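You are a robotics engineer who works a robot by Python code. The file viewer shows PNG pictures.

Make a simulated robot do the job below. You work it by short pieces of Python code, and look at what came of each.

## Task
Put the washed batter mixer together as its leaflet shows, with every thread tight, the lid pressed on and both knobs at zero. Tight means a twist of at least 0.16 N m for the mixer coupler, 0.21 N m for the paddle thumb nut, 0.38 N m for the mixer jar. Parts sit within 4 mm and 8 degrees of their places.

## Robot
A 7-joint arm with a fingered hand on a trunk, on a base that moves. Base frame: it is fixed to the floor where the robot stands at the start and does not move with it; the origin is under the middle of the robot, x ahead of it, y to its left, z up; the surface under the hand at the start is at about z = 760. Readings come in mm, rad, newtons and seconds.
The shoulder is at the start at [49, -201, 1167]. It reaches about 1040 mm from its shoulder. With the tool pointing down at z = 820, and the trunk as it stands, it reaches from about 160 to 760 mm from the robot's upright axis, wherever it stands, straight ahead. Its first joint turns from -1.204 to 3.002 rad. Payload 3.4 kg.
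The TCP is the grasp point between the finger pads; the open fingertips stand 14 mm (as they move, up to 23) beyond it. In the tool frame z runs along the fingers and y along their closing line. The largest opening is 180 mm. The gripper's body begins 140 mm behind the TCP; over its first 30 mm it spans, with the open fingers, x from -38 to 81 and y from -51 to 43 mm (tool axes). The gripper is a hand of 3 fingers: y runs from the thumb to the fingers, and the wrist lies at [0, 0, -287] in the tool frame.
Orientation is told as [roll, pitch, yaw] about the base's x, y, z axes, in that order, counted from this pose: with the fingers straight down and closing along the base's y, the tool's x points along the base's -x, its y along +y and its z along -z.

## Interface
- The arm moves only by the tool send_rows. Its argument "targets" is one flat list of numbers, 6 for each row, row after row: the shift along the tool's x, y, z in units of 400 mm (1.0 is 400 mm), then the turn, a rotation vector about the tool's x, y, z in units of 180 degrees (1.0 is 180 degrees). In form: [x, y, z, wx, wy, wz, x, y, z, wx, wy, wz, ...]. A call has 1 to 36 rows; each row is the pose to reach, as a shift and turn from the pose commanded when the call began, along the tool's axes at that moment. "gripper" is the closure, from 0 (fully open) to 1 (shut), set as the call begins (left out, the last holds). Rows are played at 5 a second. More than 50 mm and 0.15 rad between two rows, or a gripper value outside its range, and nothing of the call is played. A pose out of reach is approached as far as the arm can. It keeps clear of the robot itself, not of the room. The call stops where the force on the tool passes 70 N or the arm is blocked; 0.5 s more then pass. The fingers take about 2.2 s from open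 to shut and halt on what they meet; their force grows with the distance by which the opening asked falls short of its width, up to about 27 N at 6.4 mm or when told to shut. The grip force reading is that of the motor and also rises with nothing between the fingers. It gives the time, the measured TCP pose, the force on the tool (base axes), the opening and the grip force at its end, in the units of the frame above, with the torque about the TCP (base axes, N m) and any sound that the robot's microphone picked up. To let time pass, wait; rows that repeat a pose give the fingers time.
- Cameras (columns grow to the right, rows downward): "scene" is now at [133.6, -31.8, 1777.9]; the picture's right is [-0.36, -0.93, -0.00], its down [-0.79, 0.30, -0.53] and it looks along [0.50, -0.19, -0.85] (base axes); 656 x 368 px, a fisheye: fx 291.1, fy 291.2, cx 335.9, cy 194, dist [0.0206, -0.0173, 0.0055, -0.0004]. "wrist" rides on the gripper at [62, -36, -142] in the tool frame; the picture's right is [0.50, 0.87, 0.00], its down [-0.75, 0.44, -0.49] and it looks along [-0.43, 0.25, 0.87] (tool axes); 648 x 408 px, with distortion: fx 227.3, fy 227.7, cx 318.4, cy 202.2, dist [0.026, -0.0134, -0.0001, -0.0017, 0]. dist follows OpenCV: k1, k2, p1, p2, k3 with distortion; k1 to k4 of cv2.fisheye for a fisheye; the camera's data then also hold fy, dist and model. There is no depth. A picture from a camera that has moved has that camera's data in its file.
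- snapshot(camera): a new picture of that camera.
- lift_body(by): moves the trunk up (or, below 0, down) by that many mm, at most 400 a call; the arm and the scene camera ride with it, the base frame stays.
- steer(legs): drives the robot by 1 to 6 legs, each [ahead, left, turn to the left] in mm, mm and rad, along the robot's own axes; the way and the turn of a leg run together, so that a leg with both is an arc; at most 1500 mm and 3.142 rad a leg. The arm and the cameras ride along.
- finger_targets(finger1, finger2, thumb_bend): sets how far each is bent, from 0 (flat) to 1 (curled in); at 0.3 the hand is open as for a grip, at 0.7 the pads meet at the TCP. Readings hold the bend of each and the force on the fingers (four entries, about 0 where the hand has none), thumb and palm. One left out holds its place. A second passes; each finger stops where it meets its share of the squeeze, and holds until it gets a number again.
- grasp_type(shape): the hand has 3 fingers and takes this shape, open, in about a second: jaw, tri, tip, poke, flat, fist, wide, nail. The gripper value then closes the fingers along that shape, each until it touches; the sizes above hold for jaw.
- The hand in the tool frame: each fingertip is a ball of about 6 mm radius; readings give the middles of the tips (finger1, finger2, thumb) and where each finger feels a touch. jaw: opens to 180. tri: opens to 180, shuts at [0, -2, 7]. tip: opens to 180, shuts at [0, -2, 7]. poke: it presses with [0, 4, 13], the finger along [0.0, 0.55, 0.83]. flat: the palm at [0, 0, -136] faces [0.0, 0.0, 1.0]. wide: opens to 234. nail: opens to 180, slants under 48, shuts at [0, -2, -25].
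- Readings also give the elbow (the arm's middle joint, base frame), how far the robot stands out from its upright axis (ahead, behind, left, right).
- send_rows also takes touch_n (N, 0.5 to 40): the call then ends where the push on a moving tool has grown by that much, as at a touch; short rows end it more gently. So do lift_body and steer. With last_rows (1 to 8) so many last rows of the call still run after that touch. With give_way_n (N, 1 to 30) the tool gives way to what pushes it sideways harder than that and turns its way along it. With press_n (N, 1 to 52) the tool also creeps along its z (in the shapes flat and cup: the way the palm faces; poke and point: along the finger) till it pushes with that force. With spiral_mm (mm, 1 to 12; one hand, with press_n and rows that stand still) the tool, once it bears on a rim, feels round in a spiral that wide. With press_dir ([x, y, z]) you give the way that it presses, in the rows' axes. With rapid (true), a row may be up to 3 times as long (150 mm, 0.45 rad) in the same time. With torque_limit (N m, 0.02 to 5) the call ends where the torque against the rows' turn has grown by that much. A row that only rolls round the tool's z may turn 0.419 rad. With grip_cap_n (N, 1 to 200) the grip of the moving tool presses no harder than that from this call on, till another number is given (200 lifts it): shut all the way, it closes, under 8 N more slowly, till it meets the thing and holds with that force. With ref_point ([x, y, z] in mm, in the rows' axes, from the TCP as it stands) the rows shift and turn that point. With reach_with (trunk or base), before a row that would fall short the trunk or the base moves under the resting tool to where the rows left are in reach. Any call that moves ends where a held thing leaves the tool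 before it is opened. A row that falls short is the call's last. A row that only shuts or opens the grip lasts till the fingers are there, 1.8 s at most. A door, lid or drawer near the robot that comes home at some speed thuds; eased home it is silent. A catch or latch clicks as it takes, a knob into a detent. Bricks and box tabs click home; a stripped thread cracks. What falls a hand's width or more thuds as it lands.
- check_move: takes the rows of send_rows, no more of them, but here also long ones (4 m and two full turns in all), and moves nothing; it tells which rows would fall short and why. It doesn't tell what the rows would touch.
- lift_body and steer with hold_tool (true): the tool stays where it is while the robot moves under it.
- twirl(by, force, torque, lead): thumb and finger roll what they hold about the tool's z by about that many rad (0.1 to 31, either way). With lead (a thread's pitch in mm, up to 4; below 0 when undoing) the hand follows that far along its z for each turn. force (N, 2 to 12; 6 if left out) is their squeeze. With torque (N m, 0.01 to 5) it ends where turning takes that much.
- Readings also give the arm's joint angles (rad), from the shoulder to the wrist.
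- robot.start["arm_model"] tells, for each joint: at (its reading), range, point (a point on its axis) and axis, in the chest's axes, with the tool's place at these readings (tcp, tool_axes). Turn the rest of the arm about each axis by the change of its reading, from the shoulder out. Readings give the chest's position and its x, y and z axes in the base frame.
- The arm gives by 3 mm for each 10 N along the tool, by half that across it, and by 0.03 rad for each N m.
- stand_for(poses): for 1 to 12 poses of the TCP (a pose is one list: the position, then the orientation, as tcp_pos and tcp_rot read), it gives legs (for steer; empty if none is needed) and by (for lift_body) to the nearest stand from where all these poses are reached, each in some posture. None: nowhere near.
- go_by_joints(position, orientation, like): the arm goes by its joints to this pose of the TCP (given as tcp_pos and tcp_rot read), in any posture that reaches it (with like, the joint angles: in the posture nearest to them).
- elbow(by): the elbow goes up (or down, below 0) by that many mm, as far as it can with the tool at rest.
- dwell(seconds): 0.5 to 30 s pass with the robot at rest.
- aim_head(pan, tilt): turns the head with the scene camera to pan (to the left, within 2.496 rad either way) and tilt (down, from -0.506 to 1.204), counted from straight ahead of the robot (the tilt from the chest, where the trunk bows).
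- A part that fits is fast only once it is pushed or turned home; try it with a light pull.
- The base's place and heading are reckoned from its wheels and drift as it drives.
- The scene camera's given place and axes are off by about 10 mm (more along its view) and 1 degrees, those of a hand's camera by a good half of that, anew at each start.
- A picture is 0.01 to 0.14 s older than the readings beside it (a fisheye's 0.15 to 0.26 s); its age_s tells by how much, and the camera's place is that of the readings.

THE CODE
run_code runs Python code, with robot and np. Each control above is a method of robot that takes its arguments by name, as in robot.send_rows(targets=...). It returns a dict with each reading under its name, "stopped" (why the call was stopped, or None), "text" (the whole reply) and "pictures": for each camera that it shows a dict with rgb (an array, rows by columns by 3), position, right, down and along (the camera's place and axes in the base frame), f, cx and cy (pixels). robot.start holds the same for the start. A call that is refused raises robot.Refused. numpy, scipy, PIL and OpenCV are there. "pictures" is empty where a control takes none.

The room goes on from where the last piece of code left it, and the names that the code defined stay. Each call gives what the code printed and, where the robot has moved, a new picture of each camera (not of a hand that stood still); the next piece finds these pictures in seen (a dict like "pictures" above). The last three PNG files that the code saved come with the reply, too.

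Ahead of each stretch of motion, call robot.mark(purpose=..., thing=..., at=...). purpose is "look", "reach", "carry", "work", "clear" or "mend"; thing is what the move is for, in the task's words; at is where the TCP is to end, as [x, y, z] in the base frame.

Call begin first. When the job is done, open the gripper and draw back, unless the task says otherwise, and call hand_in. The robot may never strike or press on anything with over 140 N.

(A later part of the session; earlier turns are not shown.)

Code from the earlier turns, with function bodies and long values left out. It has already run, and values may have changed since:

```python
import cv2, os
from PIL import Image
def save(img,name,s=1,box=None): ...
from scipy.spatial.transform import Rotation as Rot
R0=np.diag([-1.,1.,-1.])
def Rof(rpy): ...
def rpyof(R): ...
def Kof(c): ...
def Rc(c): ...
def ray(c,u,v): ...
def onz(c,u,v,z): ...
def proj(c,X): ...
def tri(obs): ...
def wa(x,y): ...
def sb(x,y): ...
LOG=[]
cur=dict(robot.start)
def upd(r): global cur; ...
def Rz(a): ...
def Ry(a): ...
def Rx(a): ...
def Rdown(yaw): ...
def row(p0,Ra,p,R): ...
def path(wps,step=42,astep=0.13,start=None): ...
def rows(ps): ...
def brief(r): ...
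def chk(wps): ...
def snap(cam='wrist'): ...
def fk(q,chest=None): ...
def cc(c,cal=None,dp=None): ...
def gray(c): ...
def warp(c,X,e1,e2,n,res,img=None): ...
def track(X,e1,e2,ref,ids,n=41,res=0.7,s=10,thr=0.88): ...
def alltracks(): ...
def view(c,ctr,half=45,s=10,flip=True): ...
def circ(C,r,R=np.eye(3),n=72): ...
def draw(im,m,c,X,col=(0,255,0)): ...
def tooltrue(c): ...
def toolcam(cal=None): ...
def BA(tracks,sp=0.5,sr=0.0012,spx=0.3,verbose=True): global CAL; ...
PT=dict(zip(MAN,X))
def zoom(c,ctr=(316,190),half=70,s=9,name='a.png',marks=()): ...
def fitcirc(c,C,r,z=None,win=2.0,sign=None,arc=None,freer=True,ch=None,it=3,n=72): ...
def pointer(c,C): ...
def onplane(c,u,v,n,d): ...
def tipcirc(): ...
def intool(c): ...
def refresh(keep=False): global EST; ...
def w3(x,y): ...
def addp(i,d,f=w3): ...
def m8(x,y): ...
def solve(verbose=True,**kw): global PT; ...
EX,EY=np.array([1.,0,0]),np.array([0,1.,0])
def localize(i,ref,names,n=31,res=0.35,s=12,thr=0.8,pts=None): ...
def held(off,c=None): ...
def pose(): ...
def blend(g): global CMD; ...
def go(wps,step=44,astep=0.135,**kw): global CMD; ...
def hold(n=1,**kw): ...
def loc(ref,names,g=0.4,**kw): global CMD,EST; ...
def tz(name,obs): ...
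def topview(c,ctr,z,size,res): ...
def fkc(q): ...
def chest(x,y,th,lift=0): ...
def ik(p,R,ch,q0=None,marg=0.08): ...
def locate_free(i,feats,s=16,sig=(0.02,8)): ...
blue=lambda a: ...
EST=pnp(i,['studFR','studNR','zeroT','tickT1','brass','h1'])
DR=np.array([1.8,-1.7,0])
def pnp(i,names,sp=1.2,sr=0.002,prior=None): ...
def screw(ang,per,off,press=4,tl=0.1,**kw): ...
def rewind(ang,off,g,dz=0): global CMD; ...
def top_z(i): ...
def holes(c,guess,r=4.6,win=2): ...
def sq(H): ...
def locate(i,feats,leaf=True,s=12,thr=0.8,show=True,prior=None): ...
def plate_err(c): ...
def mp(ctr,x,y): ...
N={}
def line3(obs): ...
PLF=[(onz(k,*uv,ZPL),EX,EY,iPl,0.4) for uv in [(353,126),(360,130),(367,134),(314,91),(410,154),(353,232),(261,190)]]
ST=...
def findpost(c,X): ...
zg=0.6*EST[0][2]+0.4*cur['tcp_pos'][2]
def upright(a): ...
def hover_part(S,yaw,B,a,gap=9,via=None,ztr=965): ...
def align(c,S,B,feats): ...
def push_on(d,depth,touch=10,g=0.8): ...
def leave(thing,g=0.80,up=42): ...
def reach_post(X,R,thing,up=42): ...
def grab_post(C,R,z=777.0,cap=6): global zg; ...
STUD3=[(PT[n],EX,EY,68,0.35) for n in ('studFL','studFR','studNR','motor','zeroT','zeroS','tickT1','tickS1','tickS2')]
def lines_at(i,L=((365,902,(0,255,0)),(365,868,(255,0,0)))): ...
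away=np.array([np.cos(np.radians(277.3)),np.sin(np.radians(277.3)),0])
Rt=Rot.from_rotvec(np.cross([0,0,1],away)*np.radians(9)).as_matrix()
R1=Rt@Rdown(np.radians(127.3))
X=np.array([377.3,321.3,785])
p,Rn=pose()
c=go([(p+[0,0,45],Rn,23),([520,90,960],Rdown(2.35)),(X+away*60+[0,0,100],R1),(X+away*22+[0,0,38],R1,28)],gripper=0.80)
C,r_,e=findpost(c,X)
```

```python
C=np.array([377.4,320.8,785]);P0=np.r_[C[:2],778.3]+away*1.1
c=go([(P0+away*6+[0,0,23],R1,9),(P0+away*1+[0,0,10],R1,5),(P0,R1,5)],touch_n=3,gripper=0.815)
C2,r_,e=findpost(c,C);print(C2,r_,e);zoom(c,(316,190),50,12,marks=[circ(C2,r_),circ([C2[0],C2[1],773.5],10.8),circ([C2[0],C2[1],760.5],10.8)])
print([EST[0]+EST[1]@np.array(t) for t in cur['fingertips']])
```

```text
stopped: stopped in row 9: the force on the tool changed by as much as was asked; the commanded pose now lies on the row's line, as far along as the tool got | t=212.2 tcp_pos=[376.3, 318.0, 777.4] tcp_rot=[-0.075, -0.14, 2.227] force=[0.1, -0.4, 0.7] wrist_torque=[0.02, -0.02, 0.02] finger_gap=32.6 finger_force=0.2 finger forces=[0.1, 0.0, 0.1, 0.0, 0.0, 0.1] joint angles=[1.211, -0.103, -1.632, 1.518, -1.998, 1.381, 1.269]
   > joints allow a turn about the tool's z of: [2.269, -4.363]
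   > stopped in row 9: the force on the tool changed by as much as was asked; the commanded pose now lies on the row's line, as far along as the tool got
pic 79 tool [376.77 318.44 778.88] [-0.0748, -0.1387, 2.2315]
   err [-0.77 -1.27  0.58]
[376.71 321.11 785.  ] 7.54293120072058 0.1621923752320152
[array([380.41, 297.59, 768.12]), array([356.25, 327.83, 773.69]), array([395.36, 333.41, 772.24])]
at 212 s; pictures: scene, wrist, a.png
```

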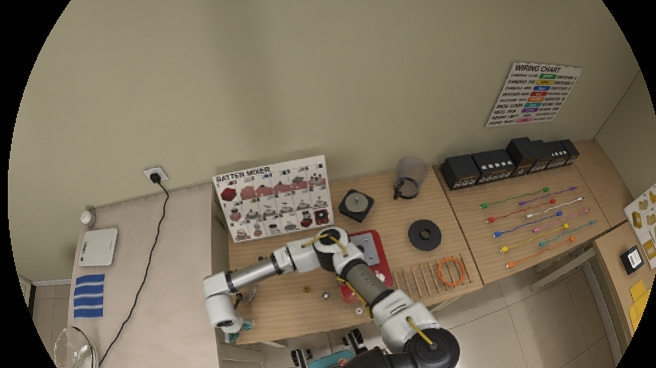

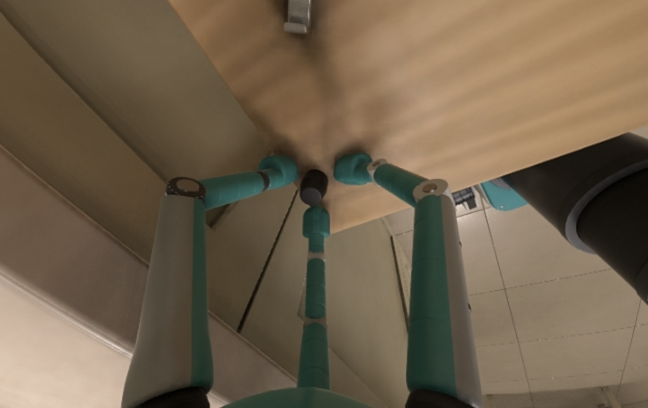

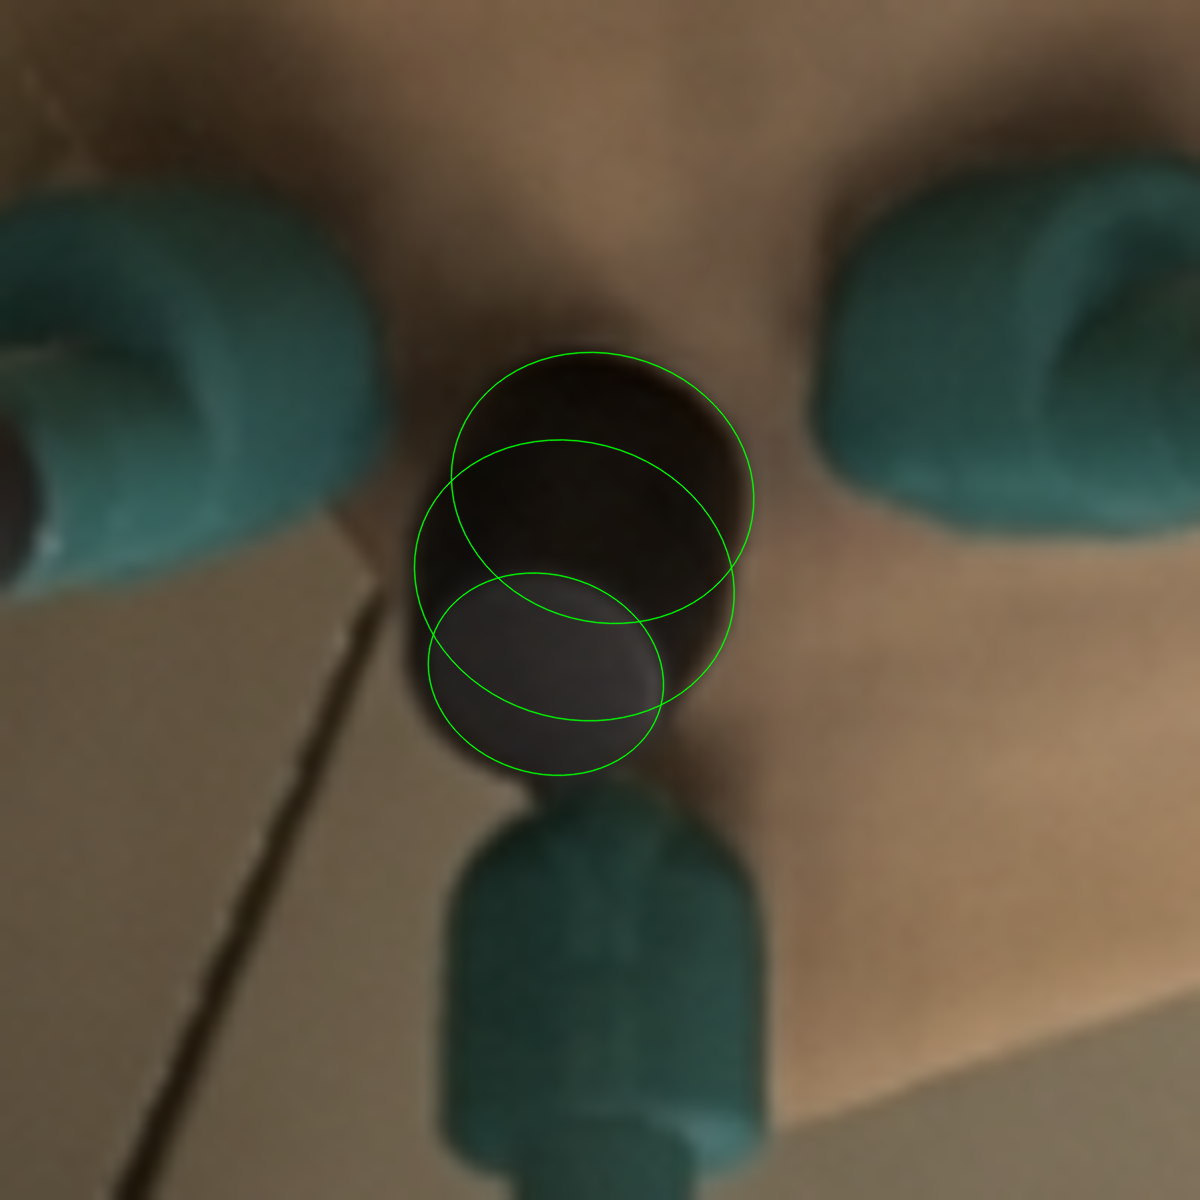

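```python
c=hold(2,gripper=1.0,grip_cap_n=6);tipcirc()
C3,r_,e=findpost(c,C2);print(C3,r_,e);zoom(c,(316,190),50,12,marks=[circ(C3,r_),circ([C3[0],C3[1],773.5],10.8),circ([C3[0],C3[1],760.5],10.8)])
T=np.array([EST[0]+EST[1]@np.array(t) for t in cur['fingertips']]);A=np.c_[2*T[:,:2],np.ones(3)];print(T,np.linalg.solve(A,(T[:,:2]**2).sum(1))[:2])
```

```text
stopped: None | t=214.2 tcp_pos=[376.4, 318.0, 777.0] tcp_rot=[-0.075, -0.14, 2.227] force=[-0.4, 0.2, 0.7] wrist_torque=[0.01, 0.03, 0.03] finger_gap=18.8 finger_force=5.3 finger forces=[4.3, 5.0, 0.0, 0.1, 5.1, 0.1] joint angles=[1.211, -0.103, -1.632, 1.518, -1.998, 1.381, 1.269]
   > mean force: [0.18, 0.21, 0.23]
   > touch: [[9.3, 4.6, 8.4], [-9.6, 5.8, 7.5], [0.7, -10.8, 7.0]]
   > joints allow a turn about the tool's z of: [2.269, -4.363]
pic 80 tool [376.77 318.42 778.51] [-0.0752, -0.1392, 2.2316]
tips [[12.8, 7.7, 7.0], [-12.9, 7.7, 6.9], [-0.7, -14.6, 7.4]] centre [-0.05  0.24] r 14.857050760787374
[375.48 319.7  785.  ] 7.811546621670757 0.11040009488262022
[[378.26 304.85 769.25]
 [362.64 324.93 772.91]
 [387.74 328.93 772.39]] [376.38 319.5 ]
at 214 s; pictures: scene, wrist, a.png
```

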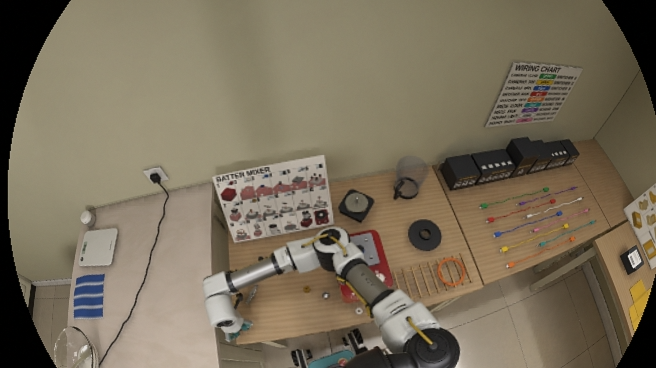

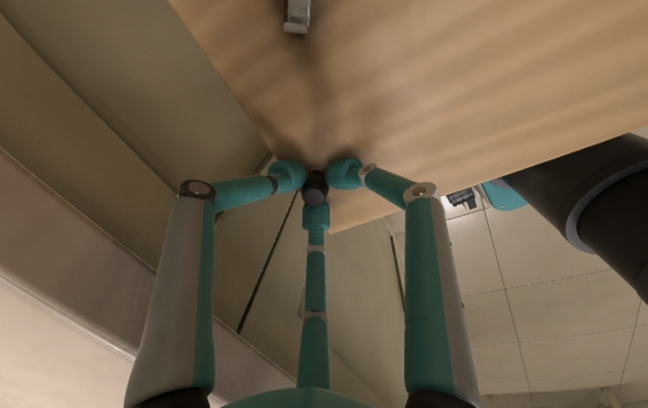

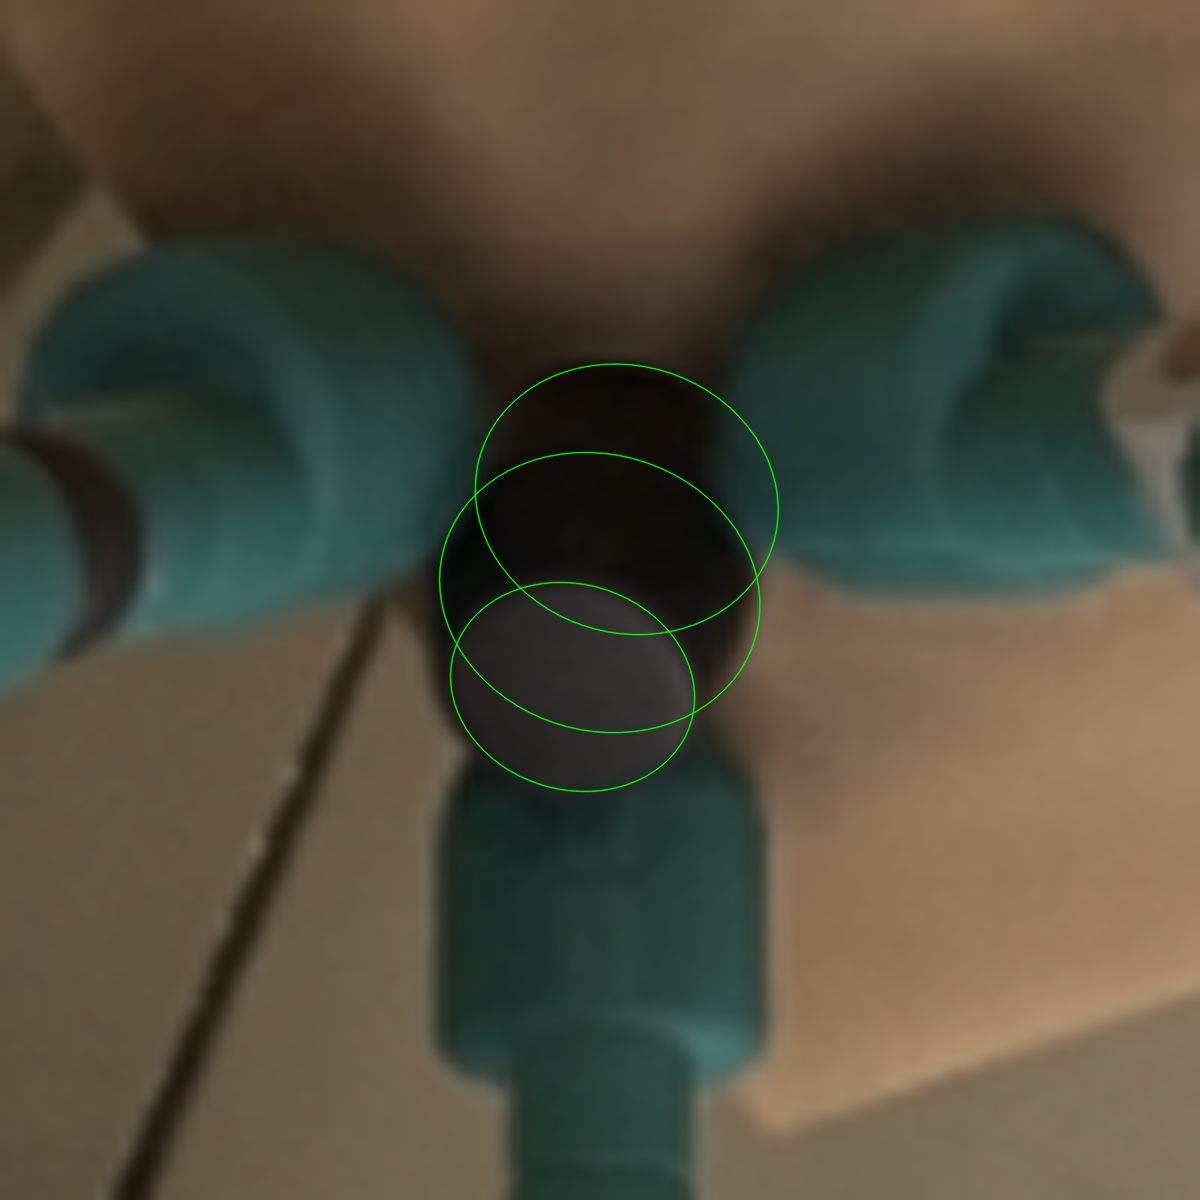

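```python
def tolevel(X): return (EST[1]@R0).T@(np.array(X,float)-EST[0])
Tp=tolevel(C3);Bp=tolevel([C3[0]+0.9,C3[1]+0.5,760.5]);ap=Tp-Bp;print(Tp,Bp)
t=intool(c);ref_top=findpost(t,Tp)[0];print(ref_top)
robot.mark(purpose='carry',thing='third post',at=[574,-171,915])
p,Rn=pose();yaw=np.radians(82.4)
c=hover_part(ST['NR'],yaw,Bp,ap,ztr=972,via=[(p+away*8+[0,0,12],Rn,8),(p+away*50+[0,0,70],Rn,30),([450,120,955],Rz(-0.4)@Rn)])
t=intool(c);print(findpost(t,ref_top))
d=align(c,ST['NR'],Bp,STUD3+PLF);print(d);save(c['rgb'],'a.png',3)
```

```text
[ 2.69 -0.23  6.18] [ -0.87   0.57 -18.07]
[ 3.27 -0.22  6.18]
stopped: None | t=219.5 tcp_pos=[570.4, -173.8, 939.0] tcp_rot=[-0.039, -0.144, 1.435] force=[0.8, 0.6, 0.5] wrist_torque=[0.02, 0.02, 0.0] finger_gap=18.3 finger_force=6.3 finger forces=[5.2, 5.5, 0.0, 0.0, 5.7, 0.0] joint angles=[1.243, 1.37, -1.216, 2.211, -1.627, 1.463, 1.241]
   > touch: [[9.0, 4.9, 8.0], [-9.2, 6.1, 7.7], [0.1, -11.2, 7.5]]
   > joints allow a turn about the tool's z of: [1.745, -4.189]
pic 81 tool [ 570.85 -174.27  939.23] [-0.0375, -0.1439, 1.437]
   err [-3.01 -1.2   0.72]
(array([ 2.14, -0.68,  6.18]), np.float64(7.538102190026358), np.float64(0.2779230598435488))
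locate 3 32 [-0.1   0.05 -0.05] [-0.85  0.79  0.95] [1.  0.2 0.3]
bottom [ 570.31 -171.81  922.16] target [ 572.31 -169.63  911.5 ]
[  2.     2.18 -10.66]
at 219 s; pictures: scene, wrist, a.png
```

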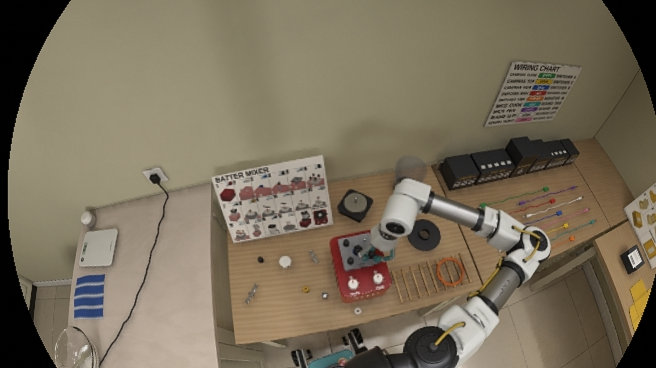

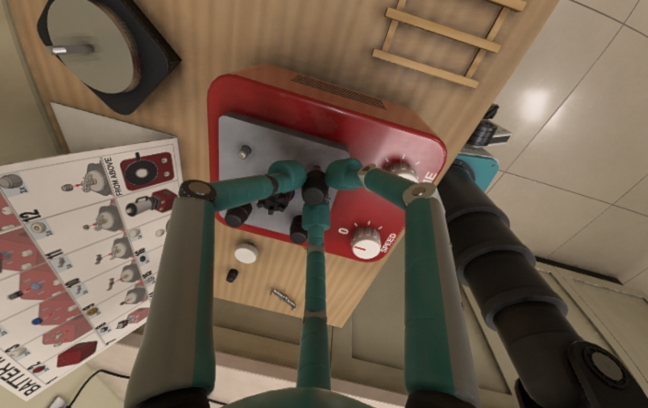

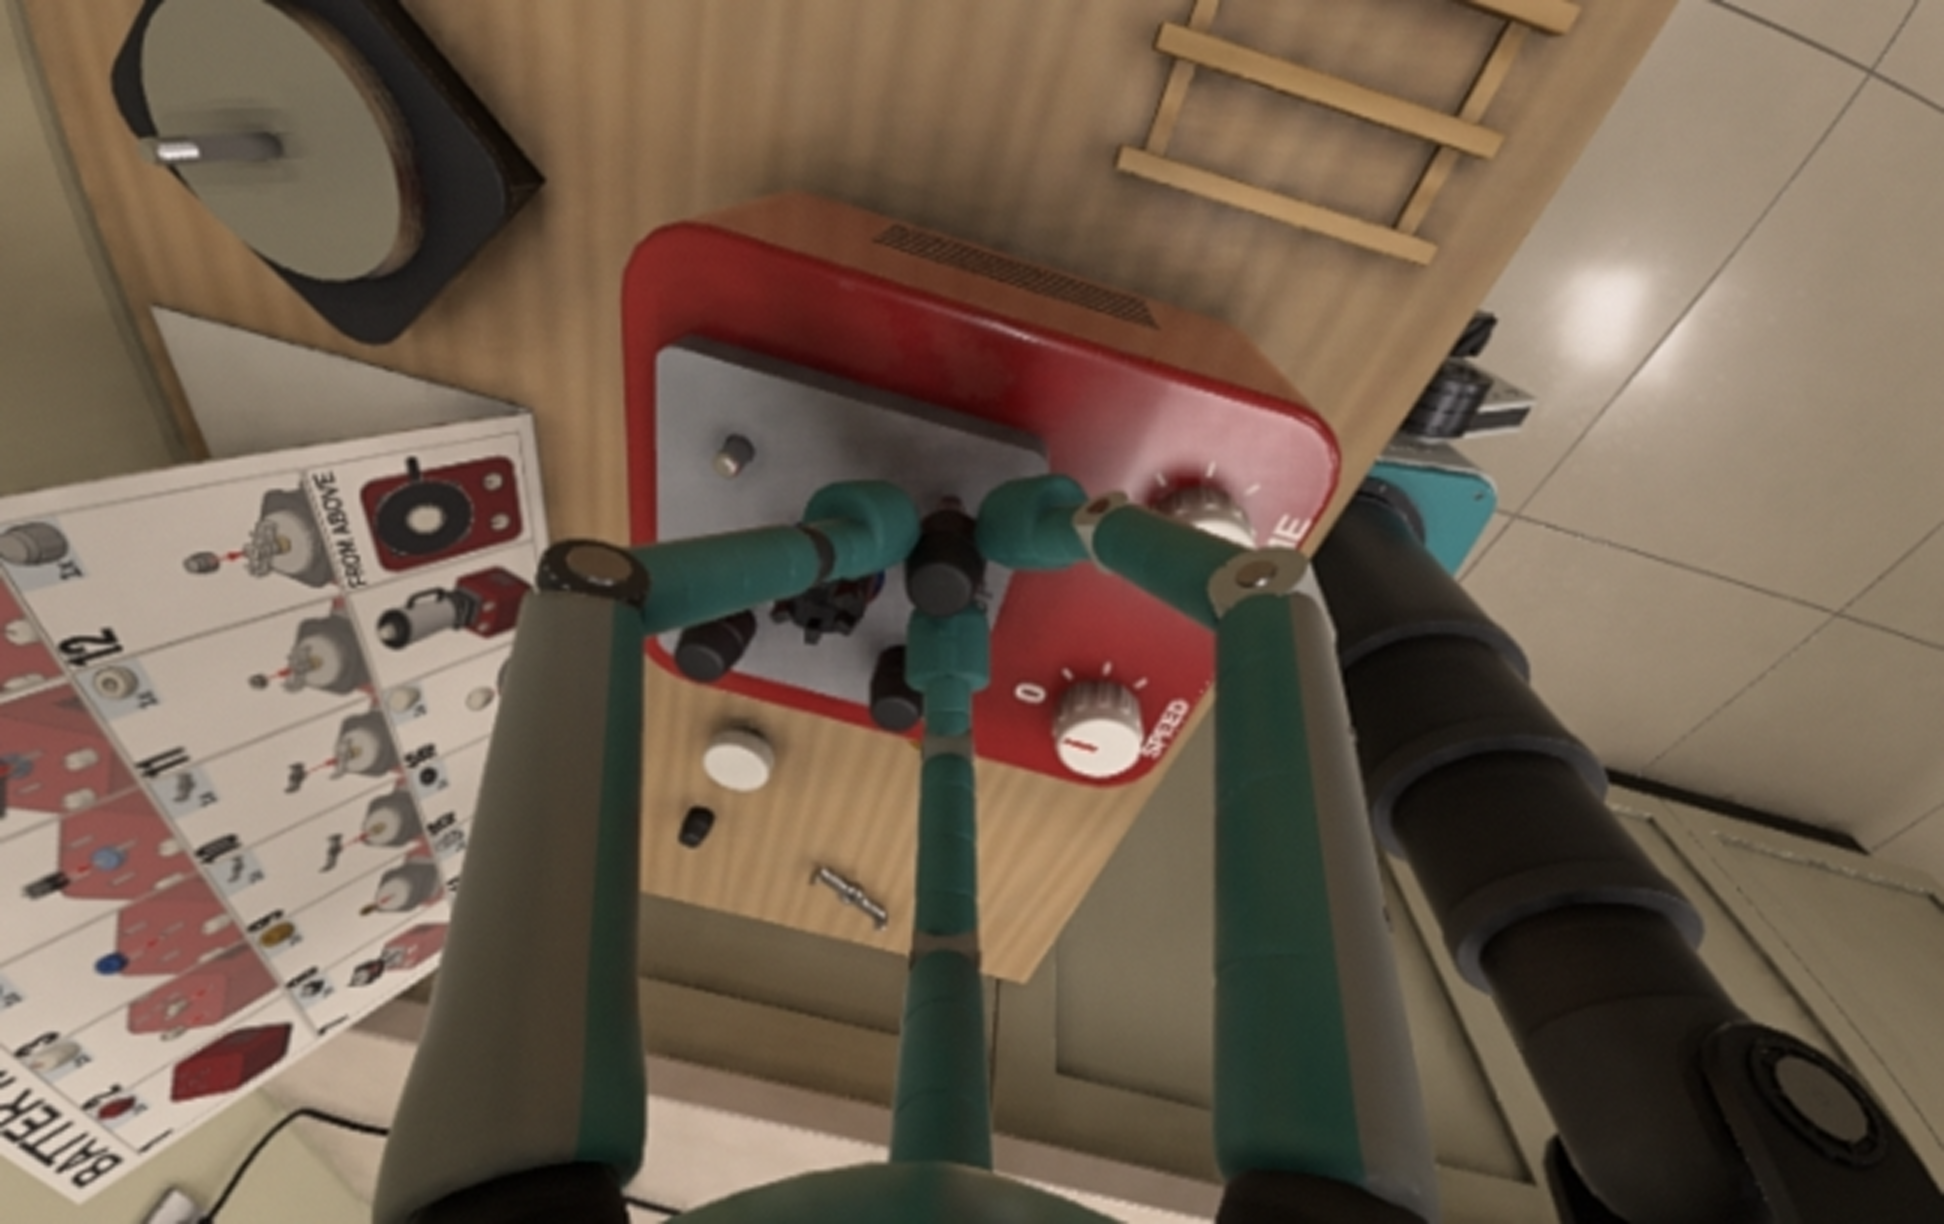

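```python
i=len(LOG)-1
addp(i,{'studFR':(730,463),'zeroS':(1030,693),'tickS1':(1067,674),'tickS2':(1107,668),'tickS3':(1142,682),'tickT1':(1161,478),'cap':(737,764)})
pnp(i,['studFR','zeroS','tickS1','tickS2','tickS3','tickT1']);print(ST['NR']-held(Bp))
def postmarks(T,B):
    L=upright(T-B).T;return [circ(T,7.6,L),circ(B+(T-B)*13/24.5,10.8,L),circ(B,10.8,L)]
ims=[]
for j in (80,81):
    k=intool(LOG[j]);k['rgb']=np.clip((LOG[j]['rgb']/255.)**0.6*255,0,255).astype(np.uint8);im,m,_=view(k,(316,185),30,14)
    for q in postmarks(Tp,Bp): draw(im,m,k,q)
    if j==81: draw(im,m,cc(LOG[j]),circ([*ST['NR'][:2],898.6],4.4),(255,255,0))
    ims.append(im)
Image.fromarray(np.hstack(ims)).save('a.png')
```

```text
pnp [-0.06 -0.07  0.09] [-0.92  1.63  1.21] {'studFR': [-1.0, 0.4], 'zeroS': [0.3, -0.4], 'tickS1': [0.1, -0.4], 'tickS2': [-0.0, -0.0], 'tickS3': [-0.3, 0.2], 'tickT1': [0.2, 0.1]}
[  2.03   1.32 -10.92]
at 219 s; pictures: a.png
```

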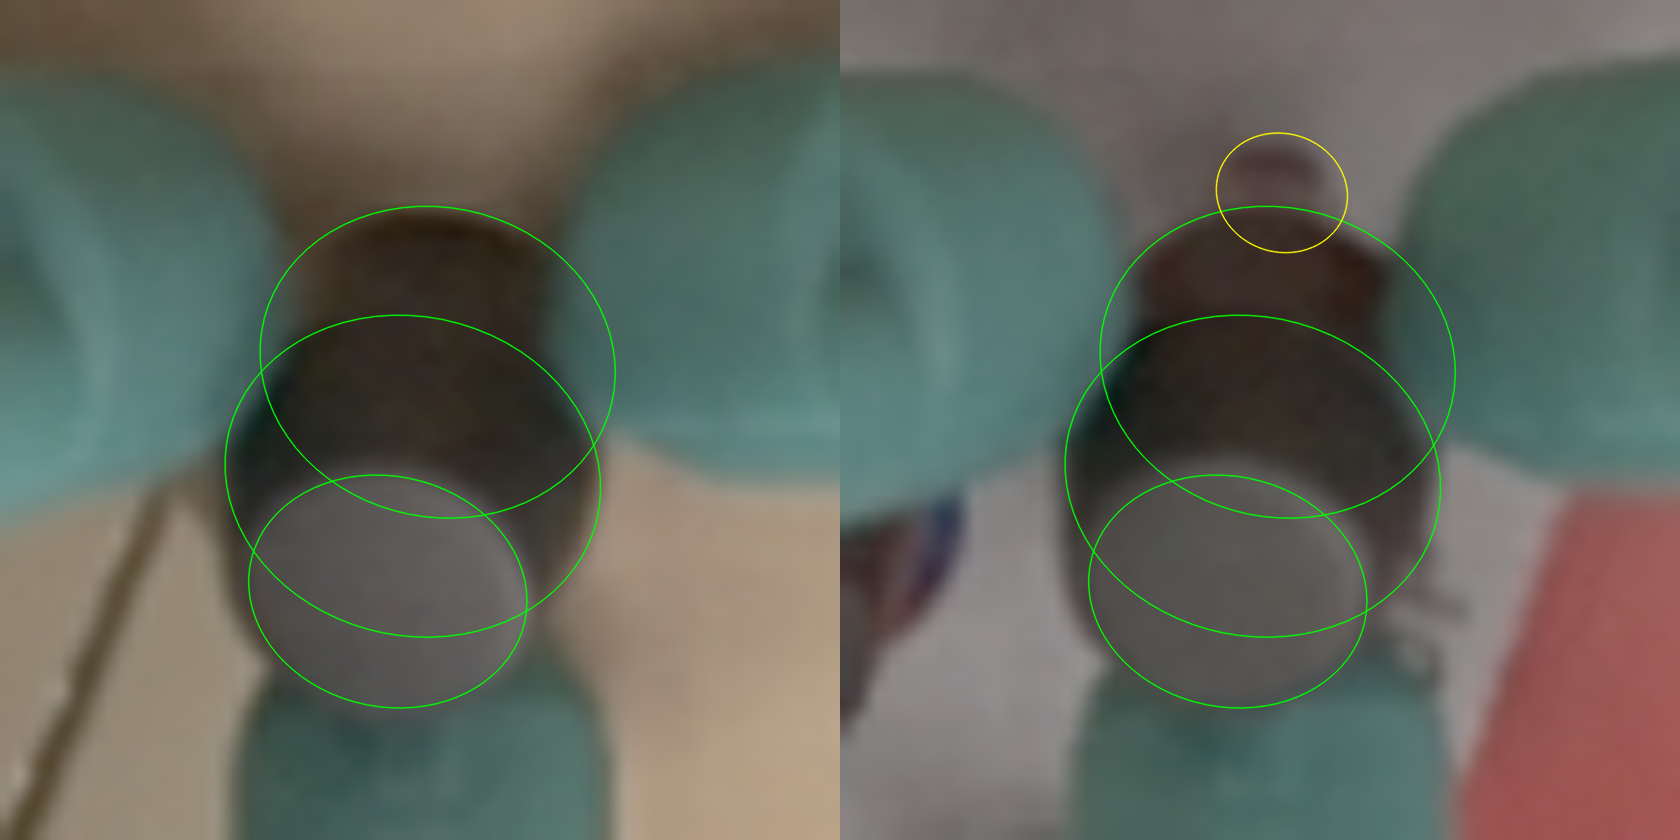

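```python
d=np.array([2.0,1.7,-10.8])
robot.mark(purpose='work',thing='third post',at=[573,-172,915])
c=push_on(d,17.5,touch=9,g=0.7);b=held(Bp)-DR;print(b)
if 'snap' not in cur['text'] and b[2]<902:
    c=hold(4,press_n=9,grip_cap_n=12);print(held(Bp)-DR)
tipcirc();zoom(c,(316,190),50,12)
```

```text
stopped: stopped in row 10: the force on the tool changed by as much as was asked; the commanded pose now lies on the row's line, as far along as the tool got | t=222.2 tcp_pos=[572.4, -172.0, 916.2] tcp_rot=[-0.041, -0.144, 1.435] force=[-0.8, 0.6, 2.3] wrist_torque=[0.01, 0.01, 0.01] finger_gap=20.3 finger_force=5.5 finger forces=[6.2, 6.1, 0.0, 0.0, 6.5, 0.1] joint angles=[1.201, 1.36, -1.236, 2.197, -1.672, 1.422, 1.239]
   > touch: [[8.8, 4.4, 7.8], [-9.9, 5.5, 7.1], [-0.5, -11.1, 5.9]]
   > joints allow a turn about the tool's z of: [1.745, -4.189]
   > heard: snap
   > stopped in row 10: the force on the tool changed by as much as was asked; the commanded pose now lies on the row's line, as far along as the tool got
pic 82 tool [ 573.17 -171.46  916.4 ] [-0.04, -0.142, 1.437]
   err [-1.03  0.84  5.93]
[ 571.75 -168.09  898.38]
tips [[12.6, 7.2, 6.8], [-12.9, 7.7, 6.9], [0.0, -15.3, 6.7]] centre [-0.3  -0.35] r 14.950743044949514
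at 222 s; pictures: scene, wrist, a.png
```

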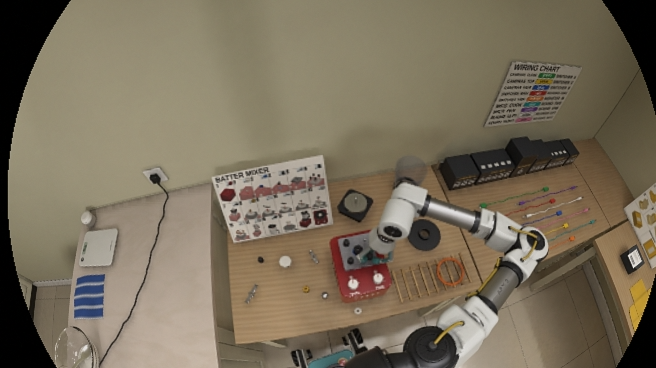

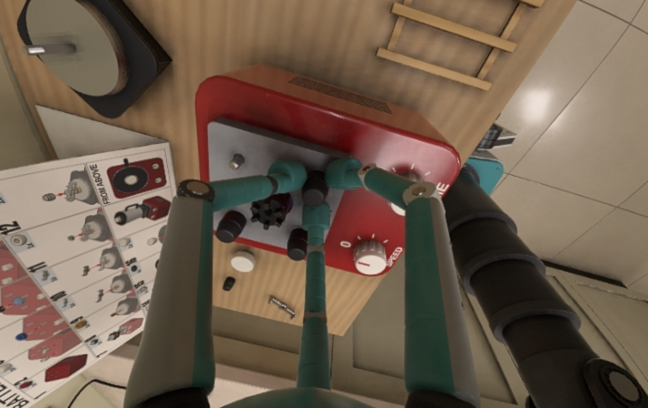

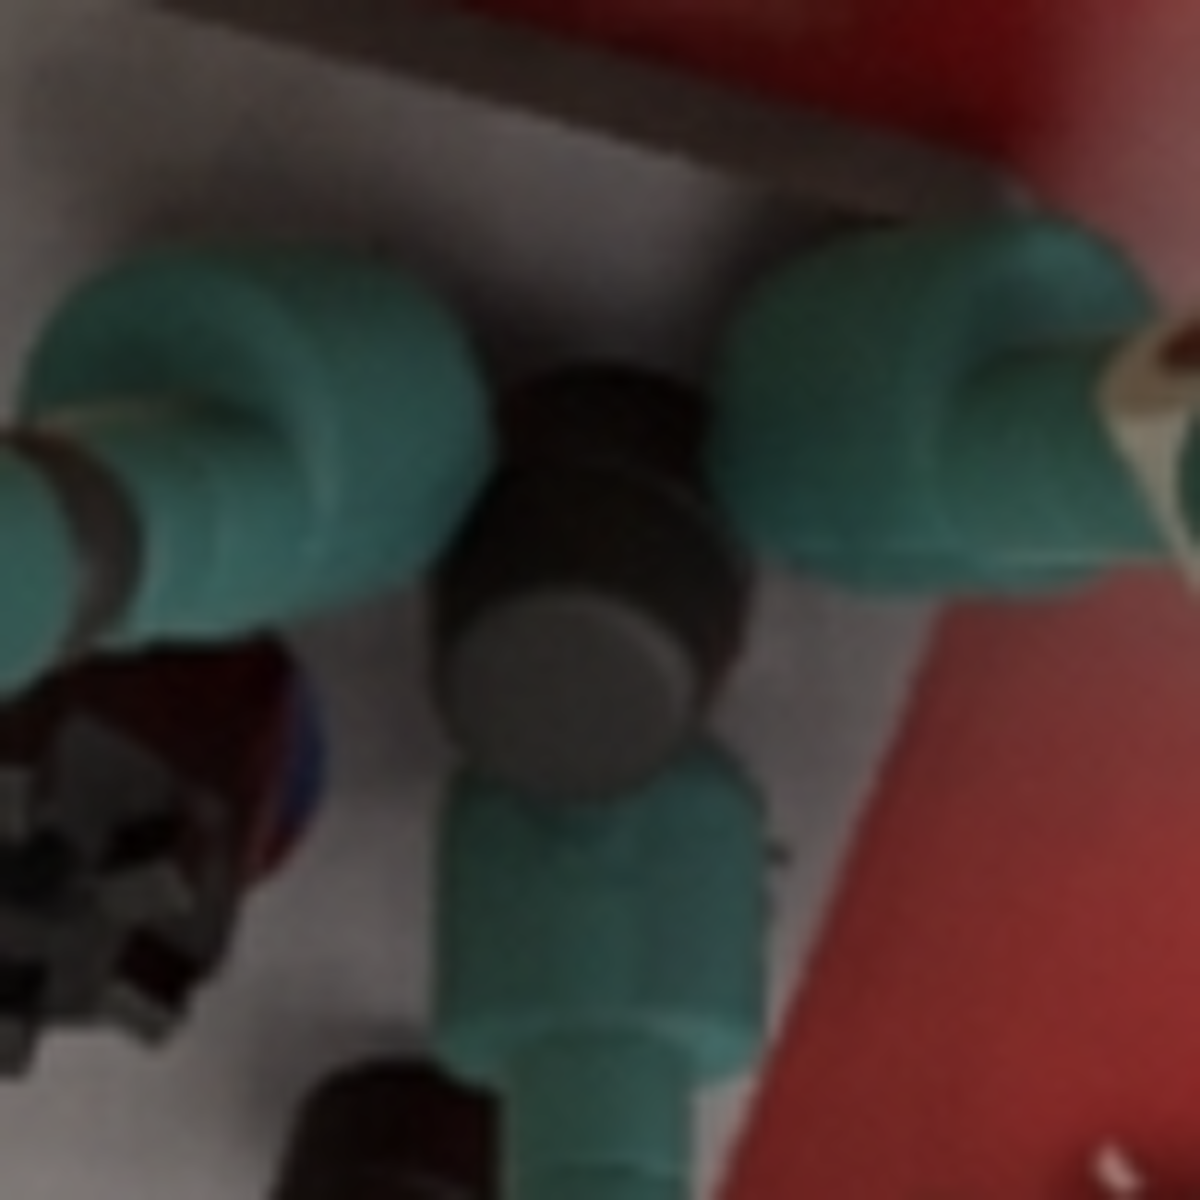

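```python
leave('third post',g=0.82)
yaw=np.radians(52.4)
C=reach_post(N[4],Rdown(yaw),'fourth post',up=45)
OFF=grab_post(C,Rdown(yaw),z=777.8)
```

```text
stopped: None | t=223.7 tcp_pos=[572.7, -171.8, 915.9] tcp_rot=[-0.039, -0.144, 1.435] force=[0.2, 1.6, 3.0] wrist_torque=[-0.04, 0.03, 0.0] finger_gap=34.1 finger_force=0.1 finger forces=[3.3, 0.1, 0.0, 0.0, 0.0, 0.1] joint angles=[1.199, 1.358, -1.236, 2.197, -1.672, 1.422, 1.239]
   > mean force: [-0.11, 0.31, 2.49]
   > touch: [[21.1, 8.6, 14.2], -, -]
   > joints allow a turn about the tool's z of: [1.745, -4.189]
pic 83 tool [ 573.53 -171.21  915.97] [-0.0398, -0.1416, 1.4371]
stopped: None | t=228.3 tcp_pos=[641.2, 236.7, 818.0] tcp_rot=[0.006, -0.003, 0.916] force=[0.3, 0.7, 0.2] wrist_torque=[0.03, 0.01, -0.01] finger_gap=37.0 finger_force=0.2 finger forces=[0.0, 0.1, 0.0, 0.0, 0.0, 0.1] joint angles=[1.278, 0.094, -1.391, 1.134, -1.929, 1.555, 1.944]
   > joints allow a turn about the tool's z of: [1.047, -4.887]
pic 84 tool [641.41 237.18 819.18] [0.005, -0.0032, 0.917]
   err [-0.04  0.95  1.18]
[572.3, -118.7, 1121.2]
[643.11 235.67 785.  ] 7.304474796038586 0.14596935898278587
stopped: None | t=229.5 tcp_pos=[642.8, 235.2, 777.5] tcp_rot=[0.002, 0.002, 0.91] force=[0.9, -0.3, 0.8] wrist_torque=[-0.01, 0.01, 0.01] finger_gap=31.4 finger_force=0.0 finger forces=[0.1, 0.0, 0.1, 0.0, 0.0, 0.0] joint angles=[1.232, 0.079, -1.417, 1.073, -1.958, 1.499, 1.92]
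   > joints allow a turn about the tool's z of: [1.047, -4.887]
pic 85 tool [643.75 234.72 777.38] [0.0008, 0.0041, 0.9084]
   err [ 0.63 -0.95 -0.42]
[643.6  235.25 785.  ] 7.464466737791401 0.1592850538337328
stopped: None | t=231.1 tcp_pos=[642.7, 235.0, 777.3] tcp_rot=[0.002, 0.002, 0.91] force=[-0.6, 0.0, -0.5] wrist_torque=[0.0, 0.0, -0.03] finger_gap=17.7 finger_force=5.2 finger forces=[4.5, 4.7, 0.0, 0.0, 4.6, 0.0] joint angles=[1.23, 0.08, -1.417, 1.075, -1.958, 1.499, 1.922]
   > mean force: [-0.02, -0.21, 0.09]
   > touch: [[8.9, 6.0, 7.5], [-10.0, 5.4, 7.7], [0.1, -10.6, 7.6]]
   > joints allow a turn about the tool's z of: [1.047, -4.887]
pic 86 tool [643.69 234.44 777.19] [0.0006, 0.0038, 0.9085]
tips [[12.5, 7.0, 7.1], [-14.3, 8.1, 7.2], [-0.8, -15.0, 7.0]] centre [-1.2   0.26] r 15.266752568436045
in hand [0.82 1.4  7.77] 7.565545365875505 0.1803504349686212
at 231 s; pictures: scene, wrist, a.png
```

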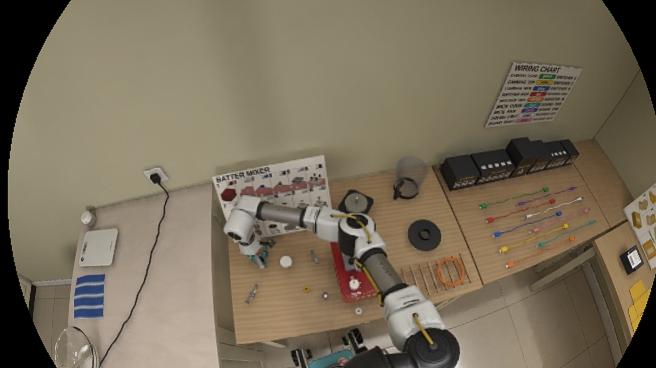

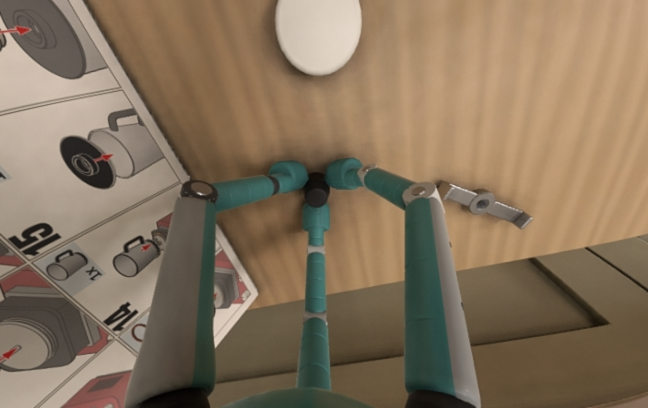

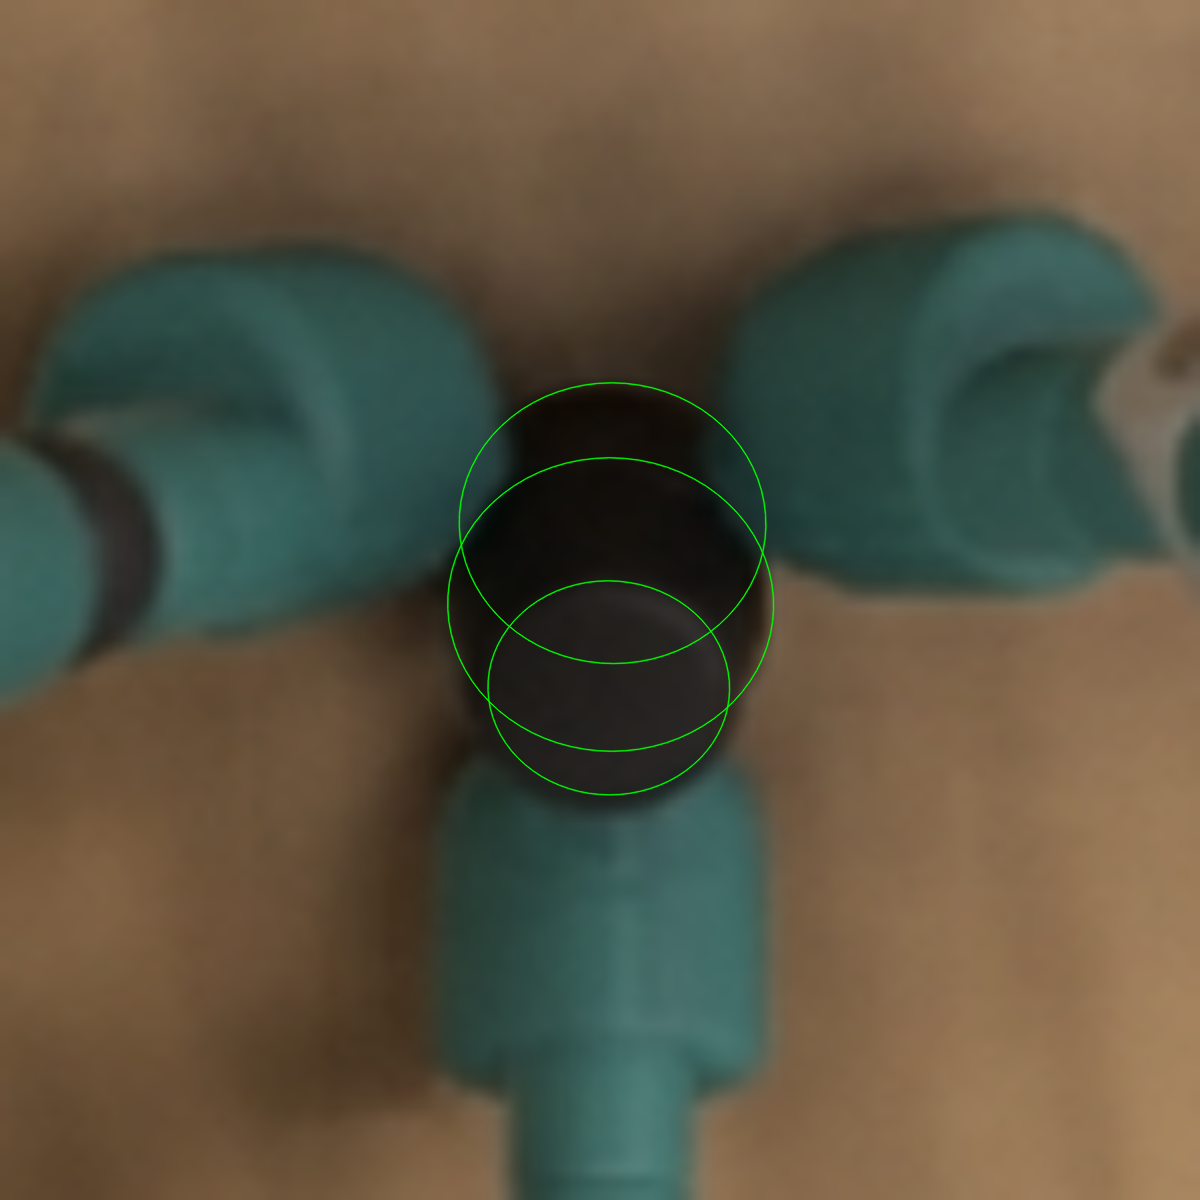

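```python
Bp=np.array([0.85,0.95,760.5-zg]);ap=np.array([0,0.2,24.5])
robot.mark(purpose='carry',thing='fourth post',at=[640,-163,915])
c=hover_part(ST['FR'],yaw,Bp,ap,ztr=972)
t=intool(c);print(findpost(t,OFF))
BF2=[(PT[n],EX,EY,81,0.35) for n in ('zeroS','tickS1','tickS2','tickS3')]+[(PT[n],EX,EY,68,0.35) for n in ('zeroT','tickT1')]
d=align(c,ST['FR'],Bp,BF2+PLF);print(d);save(c['rgb'],'a.png',3)
```

```text
stopped: None | t=234.9 tcp_pos=[639.4, -167.5, 936.9] tcp_rot=[0.01, 0.001, 0.916] force=[-0.4, 0.4, -0.2] wrist_torque=[0.02, 0.0, -0.02] finger_gap=17.8 finger_force=5.8 finger forces=[5.4, 5.5, 0.0, 0.0, 5.1, 0.0] joint angles=[1.299, 1.138, -1.225, 1.93, -1.665, 1.676, 1.695]
   > touch: [[8.8, 5.1, 7.1], [-10.3, 6.4, 7.3], [-0.4, -9.5, 7.3]]
   > joints allow a turn about the tool's z of: [1.222, -4.538]
pic 87 tool [ 640.1  -166.13  937.38] [0.0104, 0.0001, 0.9159]
   err [ 0.18 -1.86  0.15]
(array([0.93, 1.37, 7.77]), np.float64(7.6186092890118315), np.float64(0.15631431187956646))
locate 4 27 [-0.15  0.1   0.01] [-0.93  1.35  0.71] [0.2 0.1 0.2 2.4]
bottom [ 638.76 -163.47  921.35] target [ 637.78 -161.24  911.5 ]
[-0.99  2.23 -9.85]
at 235 s; pictures: scene, wrist, a.png
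```

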